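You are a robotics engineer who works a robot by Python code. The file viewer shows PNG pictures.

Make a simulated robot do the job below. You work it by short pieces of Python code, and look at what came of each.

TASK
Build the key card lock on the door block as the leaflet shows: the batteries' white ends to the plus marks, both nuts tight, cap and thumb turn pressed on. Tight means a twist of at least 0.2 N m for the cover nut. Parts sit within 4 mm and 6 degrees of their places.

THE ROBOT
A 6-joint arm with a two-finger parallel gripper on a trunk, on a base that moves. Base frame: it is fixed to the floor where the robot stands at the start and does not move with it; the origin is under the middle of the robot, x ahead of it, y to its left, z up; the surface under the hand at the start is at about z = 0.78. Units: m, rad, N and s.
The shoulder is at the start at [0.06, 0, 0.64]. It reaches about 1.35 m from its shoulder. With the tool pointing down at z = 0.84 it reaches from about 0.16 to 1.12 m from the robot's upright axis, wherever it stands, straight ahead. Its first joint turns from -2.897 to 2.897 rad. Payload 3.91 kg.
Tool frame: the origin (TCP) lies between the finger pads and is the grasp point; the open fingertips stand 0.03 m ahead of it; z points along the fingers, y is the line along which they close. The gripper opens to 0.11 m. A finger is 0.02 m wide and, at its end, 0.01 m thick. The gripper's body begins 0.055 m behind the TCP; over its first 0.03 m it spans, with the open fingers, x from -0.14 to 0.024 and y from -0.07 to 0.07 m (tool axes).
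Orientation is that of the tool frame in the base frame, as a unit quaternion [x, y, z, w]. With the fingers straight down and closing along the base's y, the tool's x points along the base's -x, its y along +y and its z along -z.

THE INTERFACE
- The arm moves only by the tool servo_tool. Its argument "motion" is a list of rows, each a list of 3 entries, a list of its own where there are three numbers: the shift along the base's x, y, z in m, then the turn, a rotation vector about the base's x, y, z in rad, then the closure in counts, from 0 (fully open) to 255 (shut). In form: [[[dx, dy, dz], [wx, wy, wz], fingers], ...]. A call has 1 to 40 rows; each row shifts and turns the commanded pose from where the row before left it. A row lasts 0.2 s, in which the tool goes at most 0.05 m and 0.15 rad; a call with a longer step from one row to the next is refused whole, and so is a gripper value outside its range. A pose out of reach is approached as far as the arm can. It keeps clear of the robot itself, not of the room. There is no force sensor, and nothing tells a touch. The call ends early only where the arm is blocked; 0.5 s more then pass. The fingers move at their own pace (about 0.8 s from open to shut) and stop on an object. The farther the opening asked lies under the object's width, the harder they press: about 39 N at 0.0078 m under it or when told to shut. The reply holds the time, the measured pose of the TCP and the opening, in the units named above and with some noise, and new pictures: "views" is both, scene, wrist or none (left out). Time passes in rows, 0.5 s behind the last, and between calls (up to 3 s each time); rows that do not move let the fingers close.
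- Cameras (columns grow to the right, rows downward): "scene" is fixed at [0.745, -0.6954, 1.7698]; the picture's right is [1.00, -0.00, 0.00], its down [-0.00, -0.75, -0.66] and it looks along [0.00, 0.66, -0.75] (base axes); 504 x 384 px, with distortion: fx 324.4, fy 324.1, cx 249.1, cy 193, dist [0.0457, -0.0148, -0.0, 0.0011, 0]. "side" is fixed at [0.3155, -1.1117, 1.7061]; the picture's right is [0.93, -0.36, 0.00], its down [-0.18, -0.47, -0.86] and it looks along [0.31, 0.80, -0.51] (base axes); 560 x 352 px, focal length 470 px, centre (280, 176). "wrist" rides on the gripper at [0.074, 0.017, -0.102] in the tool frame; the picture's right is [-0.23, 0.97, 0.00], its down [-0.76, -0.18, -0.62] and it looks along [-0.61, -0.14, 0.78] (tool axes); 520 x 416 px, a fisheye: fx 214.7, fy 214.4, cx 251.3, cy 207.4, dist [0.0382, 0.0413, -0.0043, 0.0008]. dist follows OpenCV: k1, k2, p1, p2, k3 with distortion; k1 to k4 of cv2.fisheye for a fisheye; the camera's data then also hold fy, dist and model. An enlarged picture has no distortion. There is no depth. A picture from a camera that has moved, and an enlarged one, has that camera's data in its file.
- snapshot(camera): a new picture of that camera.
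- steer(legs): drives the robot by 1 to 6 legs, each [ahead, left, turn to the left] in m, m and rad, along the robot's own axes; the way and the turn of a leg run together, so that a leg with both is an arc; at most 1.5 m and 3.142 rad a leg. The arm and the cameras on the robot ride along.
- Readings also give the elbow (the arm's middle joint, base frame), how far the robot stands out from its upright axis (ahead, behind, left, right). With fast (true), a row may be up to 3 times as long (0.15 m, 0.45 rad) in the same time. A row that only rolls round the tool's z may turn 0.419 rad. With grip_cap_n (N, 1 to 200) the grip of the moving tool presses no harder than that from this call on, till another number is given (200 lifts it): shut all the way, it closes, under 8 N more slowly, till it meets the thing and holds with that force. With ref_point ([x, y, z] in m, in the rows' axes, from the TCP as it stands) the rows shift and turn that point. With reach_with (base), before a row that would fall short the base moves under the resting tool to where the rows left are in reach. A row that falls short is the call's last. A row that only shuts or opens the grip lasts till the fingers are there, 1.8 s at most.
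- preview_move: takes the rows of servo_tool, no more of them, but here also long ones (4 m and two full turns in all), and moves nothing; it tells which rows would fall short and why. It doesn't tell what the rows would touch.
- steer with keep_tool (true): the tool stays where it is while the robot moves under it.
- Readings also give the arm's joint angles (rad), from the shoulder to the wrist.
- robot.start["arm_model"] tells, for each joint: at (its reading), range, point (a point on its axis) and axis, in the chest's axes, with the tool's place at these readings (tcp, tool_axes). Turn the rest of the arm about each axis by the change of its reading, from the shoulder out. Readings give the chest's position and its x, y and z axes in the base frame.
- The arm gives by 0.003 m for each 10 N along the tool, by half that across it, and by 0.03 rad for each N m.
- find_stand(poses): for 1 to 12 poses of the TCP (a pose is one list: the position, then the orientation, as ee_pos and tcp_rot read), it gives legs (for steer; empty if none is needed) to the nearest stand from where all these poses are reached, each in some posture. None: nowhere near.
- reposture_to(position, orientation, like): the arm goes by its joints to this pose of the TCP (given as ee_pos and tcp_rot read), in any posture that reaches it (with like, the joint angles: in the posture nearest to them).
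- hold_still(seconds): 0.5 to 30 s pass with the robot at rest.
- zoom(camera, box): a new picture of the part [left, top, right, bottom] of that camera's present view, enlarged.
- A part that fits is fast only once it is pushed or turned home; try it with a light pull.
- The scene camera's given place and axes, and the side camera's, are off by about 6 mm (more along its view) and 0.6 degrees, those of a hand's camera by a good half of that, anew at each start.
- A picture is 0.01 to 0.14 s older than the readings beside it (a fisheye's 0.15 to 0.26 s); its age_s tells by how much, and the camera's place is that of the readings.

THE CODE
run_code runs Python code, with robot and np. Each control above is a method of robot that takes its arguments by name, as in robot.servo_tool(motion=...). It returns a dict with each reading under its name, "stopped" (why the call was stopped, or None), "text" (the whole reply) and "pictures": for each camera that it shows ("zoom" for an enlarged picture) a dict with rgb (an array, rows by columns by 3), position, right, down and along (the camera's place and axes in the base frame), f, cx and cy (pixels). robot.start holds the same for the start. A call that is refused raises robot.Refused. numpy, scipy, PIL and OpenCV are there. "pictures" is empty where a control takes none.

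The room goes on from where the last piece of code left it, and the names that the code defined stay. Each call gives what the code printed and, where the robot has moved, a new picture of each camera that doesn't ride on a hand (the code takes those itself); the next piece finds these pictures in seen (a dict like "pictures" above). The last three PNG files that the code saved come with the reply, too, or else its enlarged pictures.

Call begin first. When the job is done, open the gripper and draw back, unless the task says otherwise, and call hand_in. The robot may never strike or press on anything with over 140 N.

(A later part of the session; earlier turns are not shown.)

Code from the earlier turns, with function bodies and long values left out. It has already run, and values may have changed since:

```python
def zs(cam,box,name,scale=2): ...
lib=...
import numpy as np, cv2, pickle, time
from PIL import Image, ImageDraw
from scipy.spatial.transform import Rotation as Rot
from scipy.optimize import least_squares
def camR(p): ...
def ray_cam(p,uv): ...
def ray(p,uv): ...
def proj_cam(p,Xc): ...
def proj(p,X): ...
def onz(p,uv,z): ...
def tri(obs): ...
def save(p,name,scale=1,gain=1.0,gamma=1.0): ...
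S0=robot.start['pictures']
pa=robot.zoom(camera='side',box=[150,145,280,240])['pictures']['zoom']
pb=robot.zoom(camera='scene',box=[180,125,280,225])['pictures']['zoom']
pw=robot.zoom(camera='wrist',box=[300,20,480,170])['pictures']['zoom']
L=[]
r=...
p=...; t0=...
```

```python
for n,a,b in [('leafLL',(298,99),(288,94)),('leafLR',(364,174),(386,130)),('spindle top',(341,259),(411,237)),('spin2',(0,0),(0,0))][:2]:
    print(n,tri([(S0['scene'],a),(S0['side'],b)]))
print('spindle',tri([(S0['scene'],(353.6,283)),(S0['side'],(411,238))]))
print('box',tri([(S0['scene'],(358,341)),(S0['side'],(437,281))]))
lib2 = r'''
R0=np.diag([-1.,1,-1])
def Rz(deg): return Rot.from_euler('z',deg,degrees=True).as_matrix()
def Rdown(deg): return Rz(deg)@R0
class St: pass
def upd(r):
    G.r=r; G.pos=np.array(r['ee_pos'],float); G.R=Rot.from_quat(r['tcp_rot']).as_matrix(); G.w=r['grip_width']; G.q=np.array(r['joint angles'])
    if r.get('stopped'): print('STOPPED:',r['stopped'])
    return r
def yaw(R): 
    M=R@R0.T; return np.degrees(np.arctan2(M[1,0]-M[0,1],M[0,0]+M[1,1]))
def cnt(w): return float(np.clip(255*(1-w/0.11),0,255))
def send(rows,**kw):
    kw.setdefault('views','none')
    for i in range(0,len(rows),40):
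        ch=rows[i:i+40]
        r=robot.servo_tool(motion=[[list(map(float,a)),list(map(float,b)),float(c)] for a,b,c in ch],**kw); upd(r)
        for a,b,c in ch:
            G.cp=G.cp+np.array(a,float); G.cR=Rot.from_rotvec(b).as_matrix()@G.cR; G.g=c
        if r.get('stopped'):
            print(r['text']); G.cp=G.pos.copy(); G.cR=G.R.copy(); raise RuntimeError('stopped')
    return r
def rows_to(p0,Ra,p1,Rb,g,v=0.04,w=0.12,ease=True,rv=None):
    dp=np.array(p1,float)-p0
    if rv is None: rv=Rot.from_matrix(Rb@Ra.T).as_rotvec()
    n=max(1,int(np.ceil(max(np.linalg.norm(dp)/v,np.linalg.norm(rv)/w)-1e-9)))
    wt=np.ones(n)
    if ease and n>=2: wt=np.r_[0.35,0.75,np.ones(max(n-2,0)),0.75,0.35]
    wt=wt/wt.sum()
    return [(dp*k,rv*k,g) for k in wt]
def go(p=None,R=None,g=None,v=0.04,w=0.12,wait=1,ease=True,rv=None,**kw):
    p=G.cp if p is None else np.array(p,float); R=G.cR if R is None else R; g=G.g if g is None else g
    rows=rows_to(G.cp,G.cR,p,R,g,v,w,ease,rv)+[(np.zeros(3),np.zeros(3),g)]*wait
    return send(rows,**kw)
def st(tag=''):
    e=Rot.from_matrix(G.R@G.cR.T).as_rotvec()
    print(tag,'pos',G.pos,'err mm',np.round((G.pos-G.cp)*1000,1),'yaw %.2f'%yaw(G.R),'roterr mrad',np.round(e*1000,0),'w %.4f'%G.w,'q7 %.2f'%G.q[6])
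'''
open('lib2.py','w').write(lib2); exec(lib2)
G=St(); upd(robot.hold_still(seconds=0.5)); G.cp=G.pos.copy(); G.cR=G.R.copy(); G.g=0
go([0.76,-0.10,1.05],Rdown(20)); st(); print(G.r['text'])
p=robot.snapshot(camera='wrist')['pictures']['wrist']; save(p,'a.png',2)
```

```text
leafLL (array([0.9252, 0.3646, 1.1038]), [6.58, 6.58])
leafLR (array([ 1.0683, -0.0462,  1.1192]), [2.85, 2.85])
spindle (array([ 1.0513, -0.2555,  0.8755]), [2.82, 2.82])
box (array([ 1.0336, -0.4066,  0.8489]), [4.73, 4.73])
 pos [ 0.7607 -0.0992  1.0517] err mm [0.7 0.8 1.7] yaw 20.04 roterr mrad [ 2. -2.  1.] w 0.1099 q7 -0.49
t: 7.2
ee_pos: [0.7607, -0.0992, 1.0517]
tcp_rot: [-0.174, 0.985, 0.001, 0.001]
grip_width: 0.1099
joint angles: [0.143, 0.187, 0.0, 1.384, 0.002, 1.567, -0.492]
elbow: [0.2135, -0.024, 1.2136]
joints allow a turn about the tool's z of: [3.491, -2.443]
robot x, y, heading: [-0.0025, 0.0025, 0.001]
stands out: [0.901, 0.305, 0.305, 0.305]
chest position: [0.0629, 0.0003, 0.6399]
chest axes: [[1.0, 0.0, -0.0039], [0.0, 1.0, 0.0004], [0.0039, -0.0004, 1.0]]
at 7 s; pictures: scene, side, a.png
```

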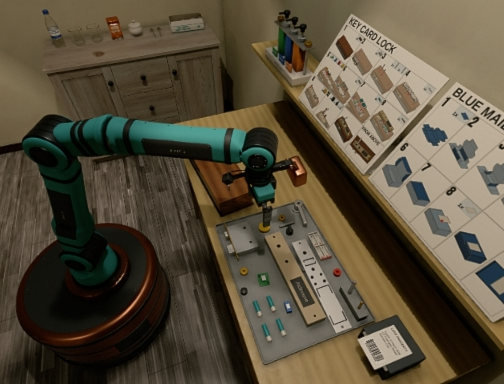

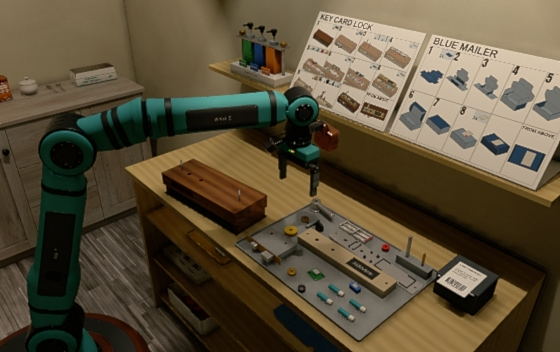

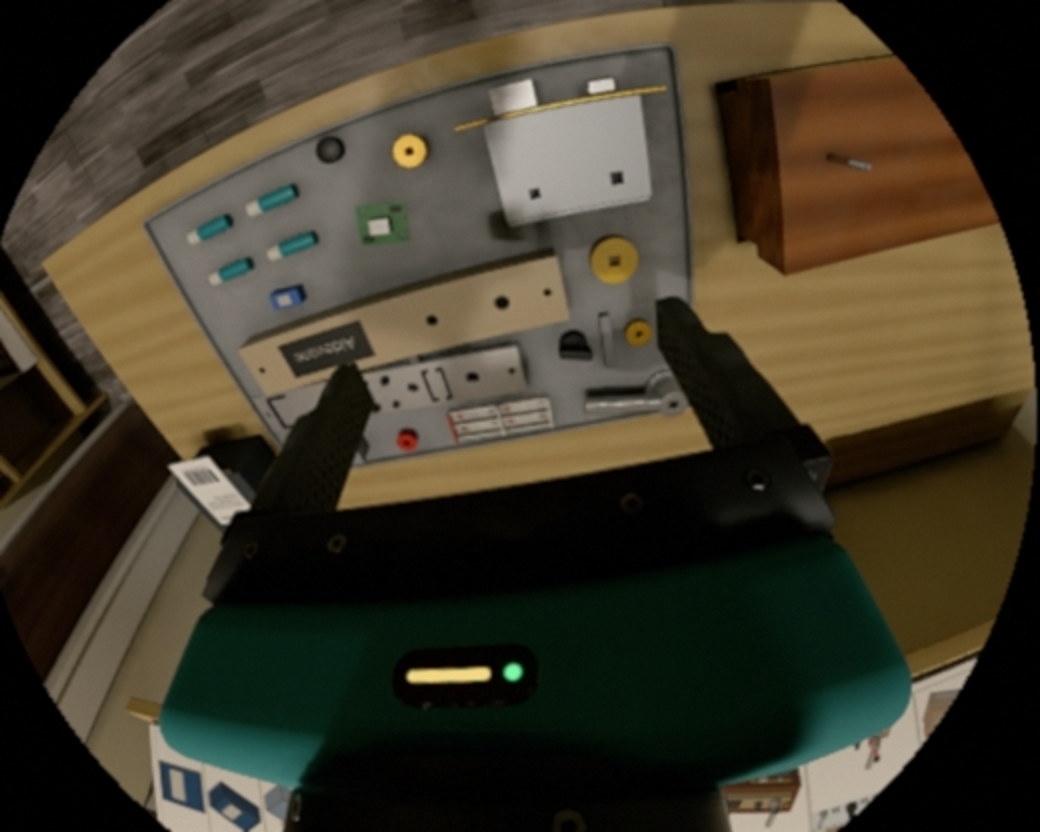

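```python
lib3 = r'''
CAL={'wrist':(np.zeros(3),np.zeros(3)),'scene':(np.zeros(3),np.zeros(3)),'side':(np.zeros(3),np.zeros(3))}
def fix(p,cal=None):
    # corrected camera (correction in the camera's own axes)
    rv,dt=CAL[p['cam']] if cal is None else cal
    q=dict(p); Rn=p['Rn']; R=Rn@Rot.from_rotvec(rv).as_matrix()
    q['position']=p['pn']+Rn@dt; q['right'],q['down'],q['along']=R.T; return q
def tag(p,cam):
    p=dict(p); p['cam']=cam; p['Rn']=camR(p); p['pn']=np.array(p['position'],float); p['tcp']=G.pos.copy(); p['tR']=G.R.copy(); p['w']=G.w; return fix(p)
def snap(cam='wrist'):
    p=tag(robot.snapshot(camera=cam)['pictures'][cam],cam); G.last[cam]=p; return p
SZ={'wrist':(520,416),'scene':(504,384),'side':(560,352)}
def basecam(cam):
    if cam!='wrist': return tag(robot.start['pictures'][cam],cam)
    p=dict(robot.start['pictures']['wrist']); R=G.R@RTC; p['position']=G.pos+G.R@PTC; p['right'],p['down'],p['along']=R.T
    return tag(p,cam)
def zbox(cam,box): return tag(robot.zoom(camera=cam,box=[float(round(b,1)) for b in box])['pictures']['zoom'],cam)
def zat(X,cam='wrist',half=None,rad=None):
    b=basecam(cam); X=np.array(X,float); u,v=proj(b,X)[0]; W,H=SZ[cam]
    if rad is not None: half=max(rad/np.linalg.norm(X-b['position'])*b['f'],8)
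    if half is None: half=36
    hy=half if cam=='wrist' else half*H/W
    u=np.clip(u,half,W-half); v=np.clip(v,hy,H-hy)
    return zbox(cam,[u-half,v-hy,u+half,v+hy])
def plane_img(p,c,ex,ey,hw,hh,res):
    xs=np.arange(-hw,hw+1e-9,res); ys=np.arange(-hh,hh+1e-9,res); xx,yy=np.meshgrid(xs,ys)
    X=np.array(c,float)+xx.reshape(-1,1)*ex+yy.reshape(-1,1)*ey
    uv=proj(p,X).astype(np.float32).reshape(len(ys),len(xs),2)+PIXOFF
    img=cv2.remap(p['rgb'],uv[...,0],uv[...,1],cv2.INTER_CUBIC)
    return img,X.reshape(len(ys),len(xs),3)
PIXOFF=np.float32(0)
def axes(deg):
    a=np.radians(deg); return np.array([np.cos(a),np.sin(a),0]),np.array([-np.sin(a),np.cos(a),0])
def ortho(p,c,deg=0,hw=0.03,hh=None,res=None):
    # picture right = frame +x (deg), picture up = frame +y
    hh=hw if hh is None else hh; res=res or max(hw,hh)/400
    ex,ey=axes(deg); return plane_img(p,c,ex,-ey,hw,hh,res)
def grid(img,hw,hh=None,step=0.005,gamma=0.75):
    hh=hw if hh is None else hh
    im=Image.fromarray(((img/255.)**gamma*255).astype(np.uint8)); d=ImageDraw.Draw(im,'RGBA'); W,H=im.size
    for k in range(-int(hw/step+1e-6),int(hw/step+1e-6)+1):
        x=(k*step+hw)/(2*hw)*(W-1); d.line([x,0,x,H],fill=(255,0,255,140 if k==0 else 45)); d.text((x+2,2),'%g'%round(k*step*1000,1),fill=(255,255,0,255))
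    for k in range(-int(hh/step+1e-6),int(hh/step+1e-6)+1):
        y=(hh-k*step)/(2*hh)*(H-1); d.line([0,y,W,y],fill=(255,0,255,140 if k==0 else 45)); d.text((2,y+2),'%g'%round(k*step*1000,1),fill=(255,255,0,255))
    return np.array(im)
def tile(imgs,name,cols=None):
    cols=cols or len(imgs); h=max(i.shape[0] for i in imgs); w=max(i.shape[1] for i in imgs); rows=-(-len(imgs)//cols)
    T=np.zeros((rows*(h+4),cols*(w+4),3),np.uint8)
    for k,i in enumerate(imgs): T[(k//cols)*(h+4):(k//cols)*(h+4)+i.shape[0],(k%cols)*(w+4):(k%cols)*(w+4)+i.shape[1]]=i
    Image.fromarray(T).save(name)
def gam(a,g=0.7): return ((a/255.)**g*255).astype(np.uint8)
def fineR():
    p=robot.zoom(camera='wrist',box=[240,200,270,230])['pictures']['zoom']; return camR(p)@RTC.T
def settle(p,R,tol=0.00025,rtol=0.0025,n=4,g=None):
    p=np.array(p,float)
    for i in range(n):
        e=p-G.pos; er=Rot.from_matrix(R@G.R.T).as_rotvec()
        if np.linalg.norm(e)<tol and np.linalg.norm(er)<rtol: break
        if np.linalg.norm(e)>0.008: print('settle: error too large',e); break
        if np.linalg.norm(er)<rtol: er=er*0
        send([(e,er,G.g)]+[(np.zeros(3),np.zeros(3),G.g)]*2)
def mv(p=None,R=None,g=None,fine=True,**kw):
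    # free-air move that keeps the present command offset, then settles on the readings
    if np.isscalar(R): R=Rdown(R)
    p=G.tp if p is None else np.array(p,float); R=G.tR if R is None else R
    off=G.cp-G.pos
    if np.linalg.norm(off)>0.006: off=off*0
    go(p+off,R,g,**kw); G.tp=p.copy(); G.tR=R.copy()
    if fine: settle(p,R)
'''
open('lib3.py','w').write(lib3); exec(lib3)
G.last={}; G.tp=G.pos.copy(); G.tR=G.R.copy()
Rs=[camR(robot.start['pictures']['wrist'])]; 
Rt=Rot.from_quat(robot.start['tcp_rot']).as_matrix()
print(Rt.T@Rs[0], Rt.T@(robot.start['pictures']['wrist']['position']-np.array(robot.start['ee_pos'])))
print(G.R.T@camR(p), G.R.T@(p['position']-G.pos))
RTC=G.R.T@camR(p); PTC=G.R.T@(p['position']-G.pos)
mv([0.76,-0.06,0.98],20); st()
p=snap(); save(p,'a.png',2)
z=zbox('wrist',[170,15,370,215]); 
img,X=ortho(z,[0.72,-0.04,0.80],20,0.11); Image.fromarray(grid(img,0.11,step=0.01)).save('b.png')
```

```text
[[-0.2266 -0.7615 -0.6072]
 [ 0.974  -0.178  -0.1402]
 [-0.0013 -0.6232  0.7821]] [ 0.0713  0.0164 -0.1044]
[[-0.2277 -0.7621 -0.606 ]
 [ 0.9737 -0.178  -0.142 ]
 [ 0.0003 -0.6224  0.7827]] [ 0.0736  0.0176 -0.1023]
 pos [ 0.7613 -0.0591  0.9807] err mm [ 1.3 -0.1  2.2] yaw 20.04 roterr mrad [4. 1. 3.] w 0.1099 q7 -0.43
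at 12 s; pictures: scene, side, a.png, b.png
```

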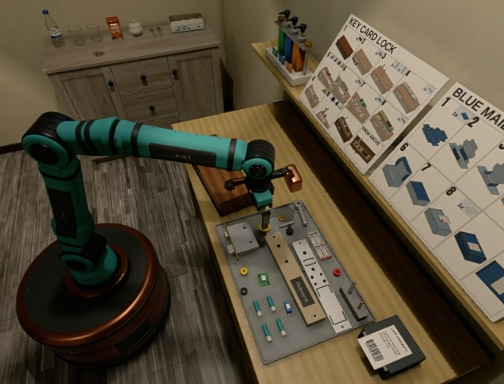

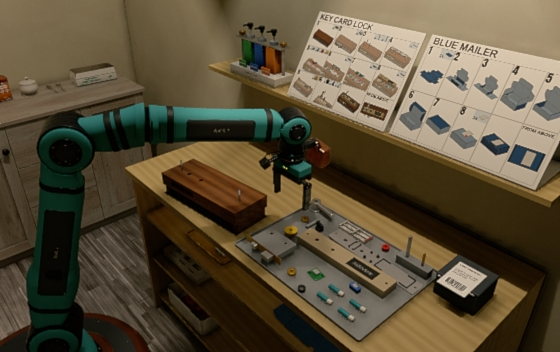

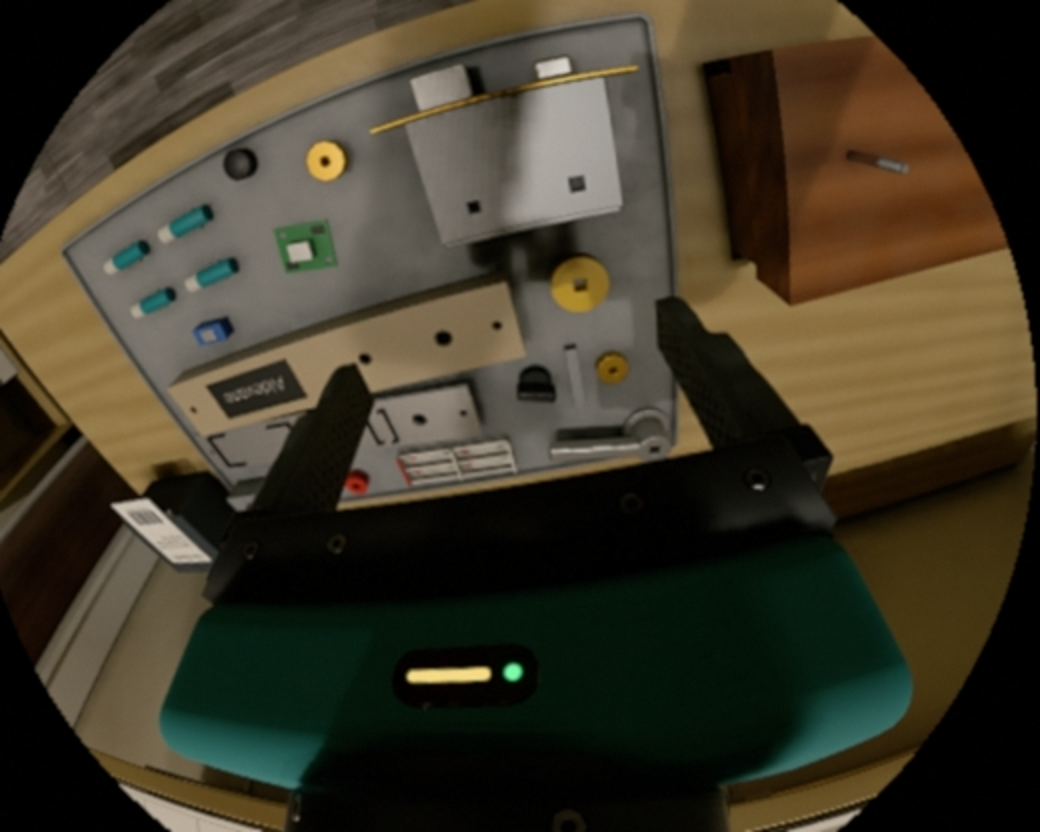

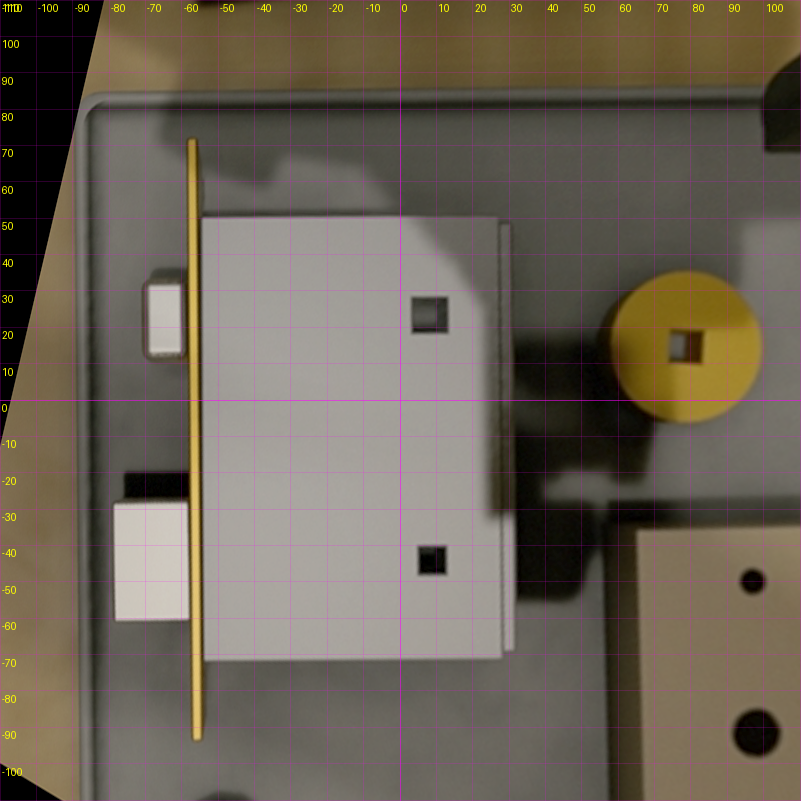

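```python
def chk(t=''):
    upd(robot.hold_still(seconds=0.5)); p=robot.zoom(camera='wrist',box=[240,200,270,230])['pictures']['zoom']
    print(t,G.pos,'cmd',G.cp,'PTC',G.R.T@(p['position']-G.pos),'dR',np.round(Rot.from_matrix(G.R.T@camR(p)@RTC.T).as_rotvec()*1000,1),'cam',p['position'],G.q[[0,1,3,4,5,6]])
chk('now'); chk('now')
Z=np.zeros(3)
for d in [(0.001,0,0),(0.001,0,0),(0.001,0,0),(-0.001,0,0),(-0.001,0,0),(-0.001,0,0),(0,0.001,0),(0,0.001,0),(0,-0.001,0),(0,-0.001,0),(0,0,0.001),(0,0,-0.001),(0,0,0),(0,0,0)]:
    send([(np.array(d),Z,0),(Z,Z,0)]); a=G.pos.copy(); chk(str(d)+str(a))
```

```text
now [ 0.7613 -0.0592  0.9808] cmd [ 0.76   -0.059   0.9785] PTC [ 0.0737  0.0183 -0.1034] dR [-1.9  0.3  0.4] cam [ 0.6852 -0.0674  1.0837] [ 0.086  0.175  1.529  0.003  1.429 -0.435]
now [ 0.7613 -0.0592  0.9807] cmd [ 0.76   -0.059   0.9785] PTC [ 0.0737  0.0183 -0.1034] dR [-1.9  0.2  0.3] cam [ 0.6852 -0.0674  1.0836] [ 0.086  0.175  1.529  0.003  1.429 -0.435]
(0.001, 0, 0)[ 0.7613 -0.0592  0.9807] [ 0.7613 -0.0592  0.9807] cmd [ 0.761  -0.059   0.9785] PTC [ 0.0737  0.0184 -0.1034] dR [-1.9  0.2  0.3] cam [ 0.6852 -0.0673  1.0836] [ 0.086  0.175  1.529  0.003  1.429 -0.435]
(0.001, 0, 0)[ 0.7622 -0.0596  0.9805] [ 0.7621 -0.0596  0.9805] cmd [ 0.762  -0.059   0.9785] PTC [ 0.073   0.0187 -0.1025] dR [-0.7 -1.  -0.4] cam [ 0.6865 -0.0671  1.0825] [ 0.086  0.178  1.525  0.003  1.431 -0.435]
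(0.001, 0, 0)[ 0.7644 -0.0583  0.9808] [ 0.7644 -0.0585  0.9804] cmd [ 0.763  -0.059   0.9785] PTC [ 0.0743  0.0172 -0.1027] dR [-2.7 -0.5 -0.4] cam [ 0.6881 -0.0679  1.0826] [ 0.084  0.18   1.522  0.003  1.431 -0.435]
(-0.001, 0, 0)[ 0.7644 -0.0585  0.9804] [ 0.7644 -0.0585  0.9805] cmd [ 0.762  -0.059   0.9785] PTC [ 0.0744  0.0172 -0.1027] dR [-2.7 -0.6 -0.4] cam [ 0.688  -0.0679  1.0827] [ 0.084  0.18   1.522  0.003  1.431 -0.435]
(-0.001, 0, 0)[ 0.7614 -0.058   0.9809] [ 0.7612 -0.0582  0.9809] cmd [ 0.761  -0.059   0.9785] PTC [ 0.0741  0.0178 -0.1044] dR [-1.6  0.6  0.2] cam [ 0.6849 -0.067   1.0848] [ 0.086  0.176  1.524  0.003  1.433 -0.435]
(-0.001, 0, 0)[ 0.7594 -0.0592  0.9815] [ 0.7596 -0.0592  0.9813] cmd [ 0.76   -0.059   0.9785] PTC [ 0.0727  0.0182 -0.1033] dR [-1.   0.2  1.2] cam [ 0.6844 -0.0671  1.0841] [ 0.086  0.173  1.529  0.003  1.431 -0.435]
(0, 0.001, 0)[ 0.7587 -0.0569  0.9815] [ 0.7587 -0.057   0.9815] cmd [ 0.76   -0.058   0.9785] PTC [ 0.0723  0.0162 -0.102 ] dR [-2.2 -2.  -0.4] cam [ 0.6846 -0.0667  1.0831] [ 0.084  0.173  1.529  0.003  1.429 -0.433]
(0, 0.001, 0)[ 0.7604 -0.0572  0.9822] [ 0.7604 -0.0573  0.9822] cmd [ 0.76   -0.057   0.9785] PTC [ 0.0739  0.018  -0.1013] dR [-1.5  1.5  0.7] cam [ 0.6842 -0.0658  1.083 ] [ 0.082  0.173  1.531  0.003  1.429 -0.431]
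(0, -0.001, 0)[ 0.7594 -0.0578  0.9815] [ 0.7594 -0.0578  0.9814] cmd [ 0.76   -0.058   0.9785] PTC [ 0.0741  0.0177 -0.102 ] dR [-0.4 -1.6 -1.3] cam [ 0.6831 -0.0667  1.0829] [ 0.084  0.173  1.531  0.003  1.429 -0.433]
(0, -0.001, 0)[ 0.76   -0.0592  0.9812] [ 0.76   -0.0592  0.9812] cmd [ 0.76   -0.059   0.9785] PTC [ 0.0741  0.0182 -0.1025] dR [-0.9  0.1 -0.8] cam [ 0.6836 -0.0676  1.0832] [ 0.086  0.173  1.529  0.003  1.431 -0.435]
(0, 0, 0.001)[ 0.7599 -0.0589  0.9817] [ 0.7599 -0.0589  0.9817] cmd [ 0.76   -0.059   0.9795] PTC [ 0.0752  0.0168 -0.1033] dR [-1.4 -0.4 -0.1] cam [ 0.6829 -0.069   1.0845] [ 0.086  0.173  1.529  0.003  1.431 -0.435]
(0, 0, -0.001)[ 0.7604 -0.0591  0.9825] [ 0.7603 -0.0591  0.9826] cmd [ 0.76   -0.059   0.9785] PTC [ 0.0732  0.0159 -0.1021] dR [-2.4 -1.1 -0.1] cam [ 0.6855 -0.0693  1.0842] [ 0.086  0.175  1.527  0.003  1.431 -0.435]
(0, 0, 0)[ 0.7603 -0.0591  0.9826] [ 0.7603 -0.0591  0.9826] cmd [ 0.76   -0.059   0.9785] PTC [ 0.0731  0.0159 -0.1021] dR [-2.5 -1.1 -0.2] cam [ 0.6856 -0.0693  1.0842] [ 0.086  0.175  1.527  0.003  1.431 -0.435]
(0, 0, 0)[ 0.7603 -0.0591  0.9826] [ 0.7603 -0.0591  0.9826] cmd [ 0.76   -0.059   0.9785] PTC [ 0.0731  0.0159 -0.1021] dR [-2.5 -1.1 -0.2] cam [ 0.6856 -0.0693  1.0842] [ 0.086  0.175  1.527  0.003  1.431 -0.435]
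at 28 s; pictures: scene, side, 084_zoom.png, 087_zoom.png, 090_zoom.png
```

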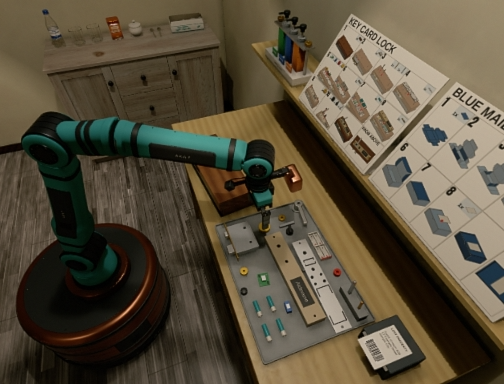

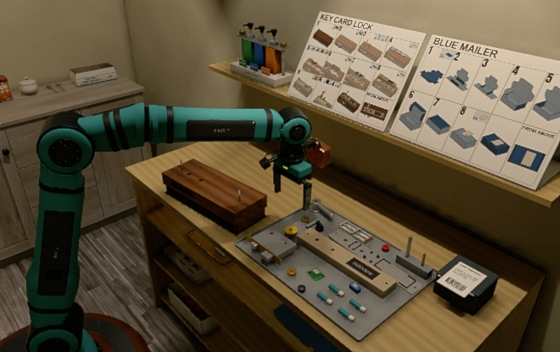

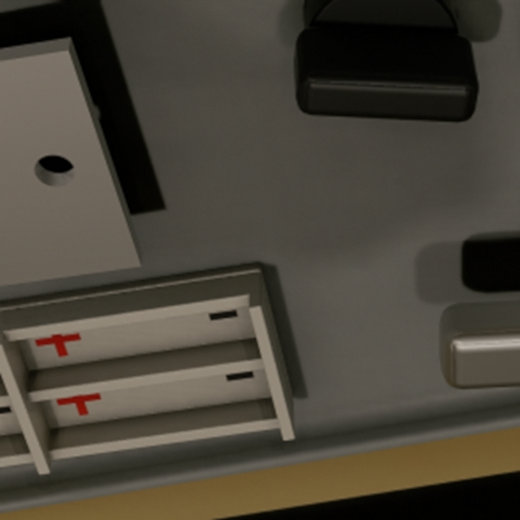

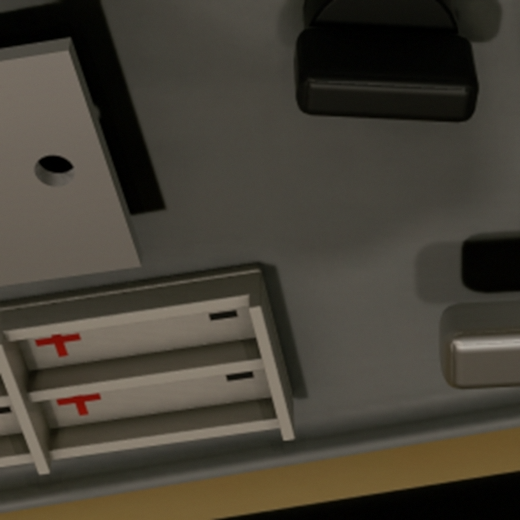

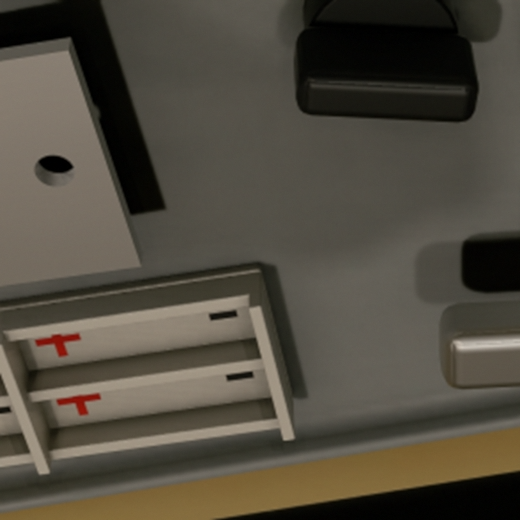

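```python
def holepos(z,X,rad=0.008,dark=True,res=0.0001,show=False):
    img,XX=ortho(z,X,20,rad,res=res); g=cv2.GaussianBlur(img.astype(np.float32).mean(2),(0,0),1.0)
    n=g.shape[0]; border=np.r_[g[0],g[-1],g[:,0],g[:,-1]]; bg=np.median(border); lo=np.percentile(g,2)
    m=(g<(bg+lo)/2).astype(np.uint8); k,lab,stt,cen=cv2.connectedComponentsWithStats(m)
    best=None
    for i in range(1,k):
        if stt[i,4]<100: continue
        d=np.linalg.norm(cen[i]-n/2)
        if best is None or d<best[0]: best=(d,i)
    if best is None: return None,0,img
    mm=lab==best[1]
    return XX[mm].mean(0),2*np.sqrt(mm.sum()/np.pi)*res,img
# fixed camera data so only picture shifts count
Xh=onz(z,[0,0],0.8)
ex,ey=axes(20); Xh=np.array([0.72,-0.04,0.80])+0.097*ex-0.0915*ey
b=basecam('wrist'); u,v=proj(b,Xh)[0]; box=[u-20,v-20,u+20,v+20]
zr=zbox('wrist',box); print(zr['f'])
def meas():
    zz=zbox('wrist',box); q=dict(zr); q['rgb']=zz['rgb']; X,d,img=holepos(q,Xh,0.014); return X,d,zz
X0,d,zz=meas(); print(X0,d); c0=G.cp.copy(); p0=G.pos.copy()
steps=[(0,0,0)]+[(0.0005,0,0)]*4+[(-0.0005,0,0)]*4+[(0,0.0005,0)]*4+[(0,-0.0005,0)]*4
for d in steps:
    send([(np.array(d),Z,0),(Z,Z,0),(Z,Z,0)]); X,dd,zz=meas()
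    print('cmd',np.round((G.cp-c0)*1000,2),'vis',np.round((X0-X)[:2]*1000,2),'read',np.round((G.pos-p0)*1000,1),'cam',np.round((zz['pn']-zr['pn'])*1000,1),round(dd*1000,2))
save(zz,'a.png')
```

```text
1939.9
[ 0.8421 -0.0934  0.8   ] 0.013899231493959165
cmd [0. 0. 0.] vis [ 0.01 -0.  ] read [0. 0. 0.] cam [0. 0. 0.] 13.9
cmd [0.5 0.  0. ] vis [-0.19  0.88] read [-0.7  0.8 -1.1] cam [-0.8  1.5  0.1] 13.91
cmd [1. 0. 0.] vis [0.71 0.69] read [ 0.9  0.5 -1.4] cam [ 0.   1.7 -2. ] 13.93
cmd [1.5 0.  0. ] vis [0.67 0.67] read [ 0.9  0.5 -1.4] cam [ 0.   1.7 -2. ] 13.92
cmd [2. 0. 0.] vis [1.36 0.54] read [ 2.3  0.2 -1.5] cam [ 2.8  1.3 -2. ] 13.93
cmd [1.5 0.  0. ] vis [1.08 0.26] read [ 0.8 -1.2 -0.7] cam [0.1 1.  0.6] 13.91
cmd [1. 0. 0.] vis [0.91 0.15] read [ 0.9 -1.1 -0.7] cam [0.2 1.  0.6] 13.9
cmd [0.5 0.  0. ] vis [-0.4  1. ] read [ 1.2  0.2 -1.3] cam [-0.6  1.  -1.4] 13.91
cmd [0. 0. 0.] vis [-0.8  -0.07] read [-0.6 -0.8  0.1] cam [-1.4  0.6 -0.7] 13.89
cmd [0.  0.5 0. ] vis [-1.2   0.49] read [-0.2  0.3 -0.5] cam [-2.4  1.1 -0.4] 13.89
cmd [0. 1. 0.] vis [-0.34  1.37] read [ 0.9  1.  -1.6] cam [-0.5  3.  -1. ] 13.91
cmd [0.  1.5 0. ] vis [-0.35  1.32] read [ 0.9  1.  -1.6] cam [-0.5  2.9 -1. ] 13.91
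cmd [0. 2. 0.] vis [-1.62  2.19] read [-1.6  1.3 -0.4] cam [-1.4  3.2  0.8] 13.92
cmd [0.  1.5 0. ] vis [-1.25  1.99] read [-1.9  0.5 -0.5] cam [-2.5  3.7  0.6] 13.9
cmd [0. 1. 0.] vis [-0.46  1.77] read [-0.2 -0.2 -1.5] cam [0.  2.6 0.8] 13.89
cmd [0.  0.5 0. ] vis [-0.46  0.63] read [-0.8 -0.1 -2.1] cam [-1.1  0.6 -0.4] 13.91
cmd [0. 0. 0.] vis [-0.51  0.42] read [-0.8 -0.1 -2.1] cam [-1.1  0.7 -0.4] 13.92
at 40 s; pictures: scene, side, a.png
```

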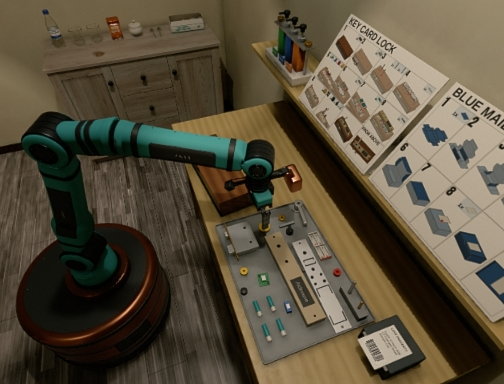

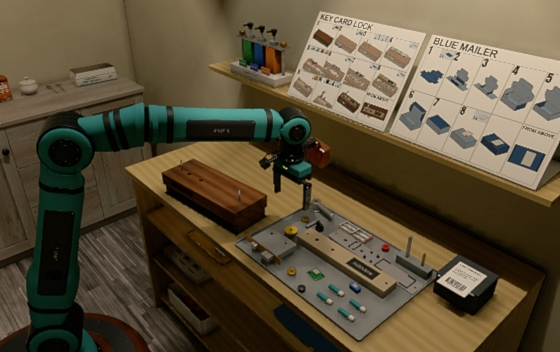

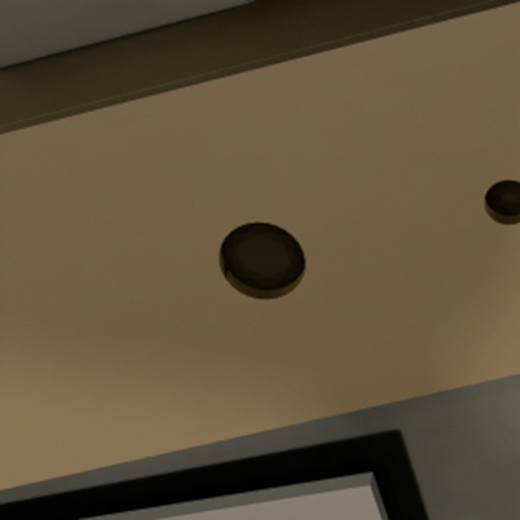

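```python
lib4 = r'''
from scipy.ndimage import map_coordinates, gaussian_filter1d
def circ(c,r,n=36,a0=0,a1=360,pol=0):
    a=np.radians(np.linspace(a0,a1,n,endpoint=(a1-a0)<360)); d=np.c_[np.cos(a),np.sin(a),0*a]
    return np.c_[np.array(c,float)+r*d, -d[:,1],d[:,0],0*a, pol+0*a]
def seg(a,b,n=10,pol=0,m=0.12):
    a=np.array(a,float);b=np.array(b,float); t=np.linspace(m,1-m,n)[:,None]; T=(b-a)/(np.linalg.norm(b-a)+1e-12)
    return np.c_[a+t*(b-a),np.tile(T,(n,1)),np.full(n,pol)]
def rect(c,hx,hy,n=8,pol=0,sides='EWNS',m=0.12):
    c=np.array(c,float); P=[c+[hx,-hy,0],c+[hx,hy,0],c+[-hx,hy,0],c+[-hx,-hy,0]]
    return np.vstack([seg(P[i],P[(i+1)%4],n,pol,m) for i,s in enumerate('ENWS') if s in sides])
def xf(E,t,R):
    if np.isscalar(R): R=Rz(R)
    E=np.array(E); return np.c_[E[:,:3]@R.T+t,E[:,3:6]@R.T,E[:,6]]
def prep(p):
    if 'lin' not in p: p['lin']=cv2.GaussianBlur((p['rgb'].astype(np.float32)/255.)**0.8*255,(0,0),0.7)
    return p['lin']
def search(p,E,s,thr=1.5,near=1.0):
    # pol=+1: brighter to the right of the tangent (outside of a ccw outline seen from above)
    im=prep(p); H,W=im.shape[:2]
    uv=proj(p,E[:,:3]); t=proj(p,E[:,:3]+E[:,3:6]*1e-4)-uv; t/=np.linalg.norm(t,axis=1,keepdims=True)+1e-12
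    n=np.c_[-t[:,1],t[:,0]]
    ks=np.arange(-s-2,s+2.01,0.5); prof=0
    for a in (-2,-1,0,1,2):
        q=(uv+a*t)[:,None,:]+ks[None,:,None]*n[:,None,:]
        prof=prof+cv2.remap(im,q[...,0].astype(np.float32),q[...,1].astype(np.float32),cv2.INTER_LINEAR,borderMode=cv2.BORDER_REPLICATE)/5
    g=gaussian_filter1d(prof,1.5,axis=1,order=1)*2
    mag=np.sqrt((g**2).mean(2)); sg=np.sign(g.sum(2)); pol=E[:,6:7]
    mag=np.where((pol==0)|(sg==pol),mag,0)
    pk=np.zeros_like(mag,bool); pk[:,1:-1]=(mag[:,1:-1]>=mag[:,:-2])&(mag[:,1:-1]>mag[:,2:]); pk&=(np.abs(ks)<=s)[None]
    sc=np.where(pk,np.sqrt(mag)*np.exp(-near*0.5*(ks/s)**2),0); j=np.clip(sc.argmax(1),1,len(ks)-2); i=np.arange(len(E))
    a,b,c=mag[i,j-1],mag[i,j],mag[i,j+1]; off=np.clip(0.5*(a-c)/(a-2*b+c-1e-9),-1,1)
    d=ks[j]+0.5*off
    zc=(E[:,:3]-p['position'])@np.array(p['along'])
    ok=(sc.max(1)>0)&(b>thr)&(uv[:,0]>3)&(uv[:,0]<W-4)&(uv[:,1]>3)&(uv[:,1]<H-4)&(zc>0.01)
    if p.get('mask') is not None: ok&=p['mask'](E[:,:3])
    return uv+d[:,None]*n,n,ok
def efit(views,model,x0,sig=None,ss=(12,6,3,3),thr=1.5,camf=None,verbose=False):
    # model(x,k)->edges for view k ; sig: prior sigmas (0 = fixed); camf(x,k,p)->camera
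    x0=np.array(x0,float); x=x0.copy(); sig=np.array(sig,float); fr=sig>0
    cam=lambda x,k:(views[k] if camf is None else camf(x,k,views[k]))
    for v in views: prep(v)
    for s in ss:
        M=[search(cam(x,k),model(x,k),s,thr) for k in range(len(views))]
        def res(y,pr=True):
            xx=x0.copy(); xx[fr]+=y*sig[fr]
            r=[((proj(cam(xx,k),model(xx,k)[ok,:3])-m[ok])*n[ok]).sum(1) for k,(m,n,ok) in enumerate(M) if ok.any()]
            r=np.concatenate(r) if r else np.zeros(0)
            if not pr: return r
            c=max(0.5,s/5.); r=np.sign(r)*c*np.sqrt(np.log1p((r/c)**2))
            return np.r_[r,y]
        o=least_squares(res,((x-x0)[fr]/sig[fr]),diff_step=None,method='lm',x_scale=1.0)
        x=x0.copy(); x[fr]+=o.x*sig[fr]
    r=res(o.x,False); tot=sum(len(m[2]) for m in M)
    sd=np.zeros(len(x)); 
    try: sd[fr]=np.sqrt(np.diag(np.linalg.inv(o.jac.T@o.jac)))*sig[fr]
    except Exception: pass
    info=dict(n=len(r),tot=tot,inl=int((np.abs(r)<1).sum()),med=float(np.median(np.abs(r))) if len(r) else 9,sd=sd,M=M)
    if verbose: print('fit inl %d/%d/%d med %.2f px'%(info['inl'],info['n'],tot,info['med']))
    return x,info
def over(p,E,scale=2,g=0.7,col=(255,0,255),crop=None,pts=None):
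    im=Image.fromarray(gam(p['rgb'],g)); im=im.resize((int(im.width*scale),int(im.height*scale)),Image.BICUBIC); d=ImageDraw.Draw(im)
    if E is not None and len(E):
        uv=(proj(p,np.atleast_2d(E)[:,:3])+0.5)*scale-0.5
        for u,v in uv:
            if abs(u)<5000 and abs(v)<5000: d.ellipse([u-1,v-1,u+1,v+1],fill=col)
    if pts is not None:
        for u,v in (proj(p,pts)+0.5)*scale-0.5: d.line([u-6,v,u+6,v],fill=(0,255,0)); d.line([u,v-6,u,v+6],fill=(0,255,0))
    return np.array(im)
'''
open('lib4.py','w').write(lib4); exec(lib4)
def mv(p=None,R=None,g=None,**kw):
    if np.isscalar(R): R=Rdown(R)
    p=G.tp if p is None else np.array(p,float); R=G.tR if R is None else R
    G.tp=p.copy(); G.tR=R.copy()
    return go(p-G.off,R,g,**kw)
G.off=np.array([0.0002,0.0,0.003])
def T20(x,y,z): return np.array([0.72,-0.04,0])+x*ex+y*ey+[0,0,z]
b=basecam('wrist')
def at(uv,z): return onz(G.last['wrist'],np.array(uv)/2,z)
FE={'cvB':[at((444,338),0.815),'c',0.0065],'cvS':[at((497,325),0.815),'c',0.0033],'cvM':[at((365,358),0.815),'c',0.005],
    'csB':[at((576,184),0.806),'s',0.0048],'csS':[at((474,207),0.806),'s',0.0037],'cam':[at((580,285),0.796),'s',0.0045],
    'nut1':[at((325,161),0.798),'c',0.003],'nut2':[at((613,369),0.798),'c',0.003]}
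def fshape(kind,c,r): return circ(c,r,32,pol=1) if kind=='c' else xf(rect([0,0,0],r,r,8,pol=1,m=0.2),c,20.3)
def ffit(z,name,ss=(16,8,3,3)):
    c,kind,r=FE[name][:3]
    x,info=efit([z],lambda x,k:fshape(kind,[x[0],x[1],c[2]],x[2]),[c[0],c[1],r],[0.004,0.004,0.0003],ss=ss)
    return np.array([x[0],x[1],c[2]]),x[2],info
ims=[]
for n in FE:
    z=zat(FE[n][0],half=22); X,r,info=ffit(z,n); print(n,X,r,info['inl'],info['med']); ims.append(over(z,fshape(FE[n][1],X,r),0.75))
tile(ims,'a.png',4)
```

```text
cvB [ 0.8326 -0.0919  0.815 ] 0.006599989819479786 31 0.05444964887275791
cvS [ 0.8182 -0.0552  0.815 ] 0.0036409793842481254 31 0.07222828714275985
cvM [ 0.8555 -0.1506  0.815 ] 0.0053071876562579496 32 0.04514437131387079
csB [ 0.7189 -0.0164  0.806 ] 0.00507829944375309 16 0.06254410495551578
csS [ 0.7443 -0.0773  0.806 ] 0.004096700985046233 9 0.12373209895506684
cam [0.7917 0.002  0.796 ] 0.00476619720792472 17 0.5076184361595475
nut1 [ 0.7168 -0.1783  0.798 ] 0.003664459624814727 18 0.4842654118431198
nut2 [0.8544 0.0425 0.798 ] 0.003439959546496599 29 0.26996881137562123
at 40 s; pictures: a.png
```

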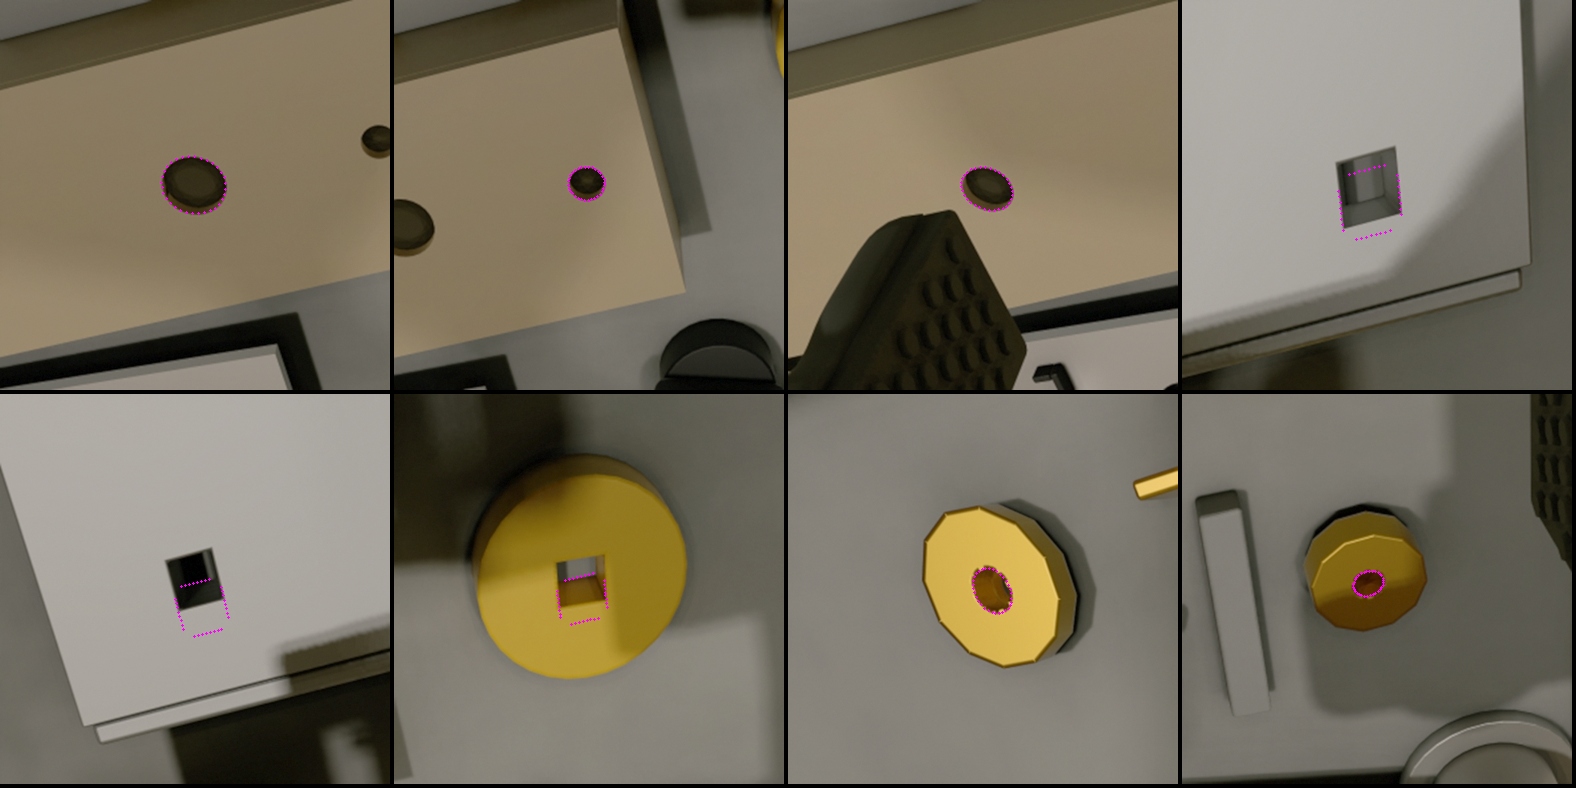

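```python
lib5=r'''
def coarse(p,E,rng=50,cap=8.):
    im=cv2.GaussianBlur(prep(p),(0,0),1.2); H,W=im.shape[:2]
    gx=cv2.Sobel(im,cv2.CV_32F,1,0)/8; gy=cv2.Sobel(im,cv2.CV_32F,0,1)/8
    uv=proj(p,E[:,:3]); t=proj(p,E[:,:3]+E[:,3:6]*1e-4)-uv; t/=np.linalg.norm(t,axis=1,keepdims=True); n=np.c_[-t[:,1],t[:,0]]
    pad=rng+2; gx=np.pad(gx,((pad,pad),(pad,pad),(0,0))); gy=np.pad(gy,((pad,pad),(pad,pad),(0,0))); S=np.zeros((2*rng+1,2*rng+1))
    for (u,v),nn,pol in zip(np.round(uv).astype(int),n,E[:,6]):
        if not(0<=u<W and 0<=v<H): continue
        sl=(slice(v+pad-rng,v+pad+rng+1),slice(u+pad-rng,u+pad+rng+1)); g=gx[sl]*nn[0]+gy[sl]*nn[1]
        m=np.sqrt((g**2).mean(2)); 
        if pol!=0: m=m*(np.sign(g.sum(2))==pol)
        S+=np.sqrt(np.minimum(m,cap))
    j,i=np.unravel_index(S.argmax(),S.shape); return np.array([i-rng,j-rng],float)
def cshift(p,E,rng=50):
    d=coarse(p,E,rng); c=E[:,:3].mean(0); return onz(p,proj(p,c)[0]+d,c[2])-c
def visible(X,margin=0):
    u,v=proj(basecam('wrist'),X)[0]
    return (np.hypot(u-251,v-207)<235) and v>22 and v<250-0.13*(u-120)-8-margin
'''
open('lib5.py','w').write(lib5); exec(lib5)
def ffit(z,name,ss=(5,3,3),rng=70):
    c,kind,r=FE[name][:3]; c=c+cshift(z,fshape(kind,c,r),rng)
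    x,info=efit([z],lambda x,k:fshape(kind,[x[0],x[1],c[2]],x[2]),[c[0],c[1],r],[0.004,0.004,0.0003],ss=ss)
    return np.array([x[0],x[1],c[2]]),x[2],info
FE['cvS'][2]=0.0036;FE['cvM'][2]=0.0053;FE['cvB'][2]=0.0066;FE['csB'][2]=0.005;FE['csS'][2]=0.004;FE['cam'][2]=0.0047;FE['nut1'][2]=0.0033;FE['nut2'][2]=0.0033
VIEWS=[]
def collect(names,half=24):
    V=dict(cmd=G.cp.copy(),cR=G.cR.copy(),pos=G.pos.copy(),R=G.R.copy(),q=G.q.copy(),z={},obs={})
    s=''
    for n in names:
        if not visible(FE[n][0]): continue
        z=zat(FE[n][0],half=half); X,r,info=ffit(z,n); V['z'][n]=z; V['pn']=z['pn']; V['Rn']=z['Rn']
        if info['inl']>=26 and info['med']<0.3: V['obs'][n]=ray_cam(z,proj(z,X))[0]; s+=' %s(%.1f,%.1f)'%(n,*((X-FE[n][0])[:2]*1000))
    VIEWS.append(V); print(len(VIEWS)-1,s); return V
for n in FE:
    z=zat(FE[n][0],half=22); X,r,info=ffit(z,n); print(n,X,r,info['inl'],info['med']); FE[n][0]=X
collect(FE)
C=np.array([0.78,-0.06,0.98])
for psi in (-25,-70,-115,-160):
    mv(C+Rz(psi)@[-0.01,0,0],psi,w=0.14,wait=3); collect(FE)
```

```text
cvB [ 0.8326 -0.0919  0.815 ] 0.0066007481257814955 31 0.06174377366770628
cvS [ 0.8182 -0.0552  0.815 ] 0.0036450364851523687 31 0.06255740919205376
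cvM [ 0.8555 -0.1506  0.815 ] 0.0053104625629709305 32 0.04350382178559564
csB [ 0.7167 -0.0172  0.806 ] 0.005110474784942018 32 0.22897271315734474
csS [ 0.7399 -0.079   0.806 ] 0.00406286128534895 32 0.1963155072542721
cam [0.7879 0.0008 0.796 ] 0.004820592081099024 19 0.7102632787535739
nut1 [ 0.7163 -0.1786  0.798 ] 0.003711310347390944 17 0.8652407923325995
nut2 [0.8544 0.0425 0.798 ] 0.003445025946341299 29 0.29088893904210367
0  cvB(-0.0,0.0) cvS(0.0,0.0) cvM(-0.0,-0.0) csB(0.1,0.1) csS(0.0,0.0)
1  cvB(0.1,-0.4) cvS(0.1,-0.5) cvM(0.2,-0.4)
2  cvM(0.1,-2.5) csS(-3.8,-7.2)
3  cvB(-0.8,-3.4) cvS(-0.8,-3.5) csB(-7.6,-7.3)
4  cvB(-0.6,-2.5) cvM(-0.5,-2.7) csB(-9.0,-3.5)
at 49 s; pictures: scene, side, 186_zoom.png, 187_zoom.png, 188_zoom.png
```

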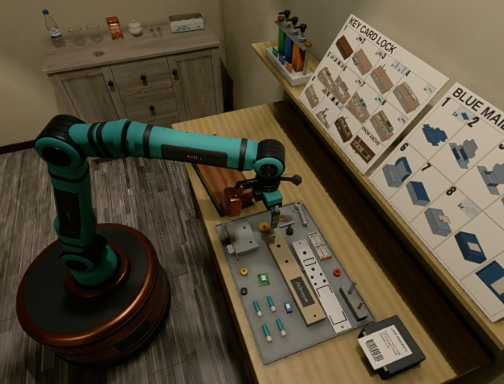

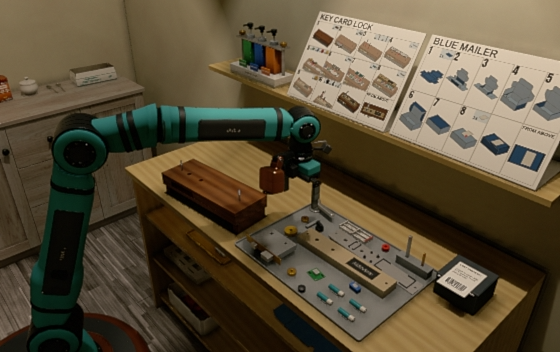

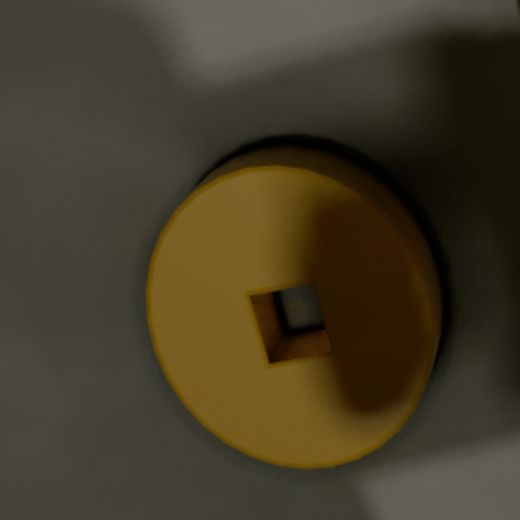

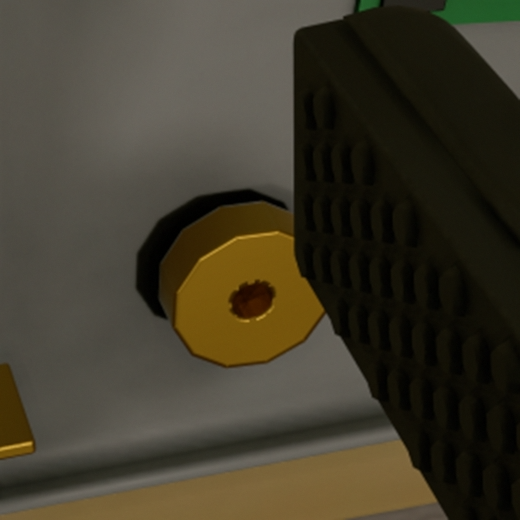

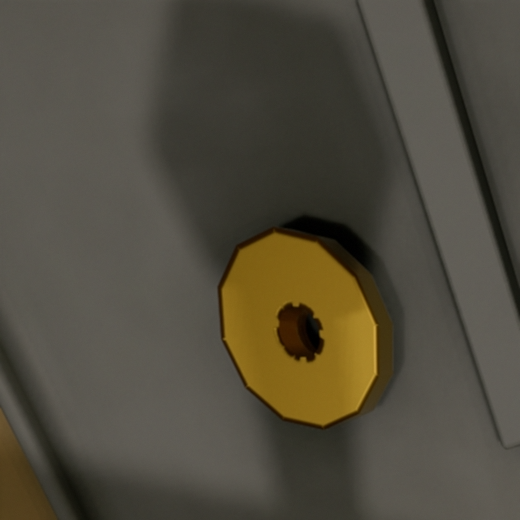

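```python
X,_=tri([(VIEWS[0]['z']['csB'],proj(VIEWS[0]['z']['csB'],FE['csB'][0])[0]),(VIEWS[4]['z']['csB'],proj_cam(VIEWS[4]['z']['csB'],VIEWS[4]['obs']['csB'])[0])]); print(X)
for n in('csB','csS'):
    z=VIEWS[0]['z'][n]; FE[n][0]=onz(z,proj(z,FE[n][0]),X[2])
t0=time.time()
for psi,dx,dy,dz in [(-135,0.0,-0.02,0.02),(-90,0.01,0.02,-0.02),(-45,0.03,0,-0.02),(0,0.02,0,0.03),(65,0,0.01,0),(110,-0.01,0.0,-0.01),(155,-0.01,0,0.0),(90,0.02,0.02,0.04)]:
    mv(C+[dx,dy,dz],psi,w=0.14,wait=3); collect(FE)
print(time.time()-t0)
```

```text
[ 0.7152 -0.0208  0.8196]
5  cvB(-2.6,-3.5) cvS(-2.5,-3.4) cvM(-2.4,-3.8) csB(-1.8,-3.3) csS(-1.9,-3.3)
6  cvS(-0.5,-4.3) cvM(-0.4,-4.5) csB(0.3,-3.6) csS(0.2,-3.6)
7  cvB(1.2,-2.6) cvS(1.2,-2.6) cvM(1.1,-2.5) csB(2.0,-2.1) csS(1.8,-2.0)
8  cvB(1.6,0.5) cvS(1.5,0.4) cvM(1.6,0.5) csB(1.8,0.4) csS(1.8,0.5)
9  cvB(-2.7,0.6) cvS(-2.7,0.6) cvM(-2.6,0.4) csB(-2.6,0.5) csS(-2.6,0.3)
10  cvB(-2.1,1.7) cvS(-2.1,1.6) cvM(-1.8,1.5) csB(-1.7,1.3) csS(-1.6,1.2) nut1(-2.8,2.1)
11  cvB(-3.1,-1.2) csB(-2.2,-1.5) csS(-2.3,-1.3)
12  cvB(-1.3,1.1) cvS(-1.5,1.2) cvM(-1.0,1.0) csB(-1.2,0.8) csS(-1.0,0.7)
66.19212460517883
at 68 s; pictures: scene, side, 255_zoom.png, 256_zoom.png, 257_zoom.png
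```

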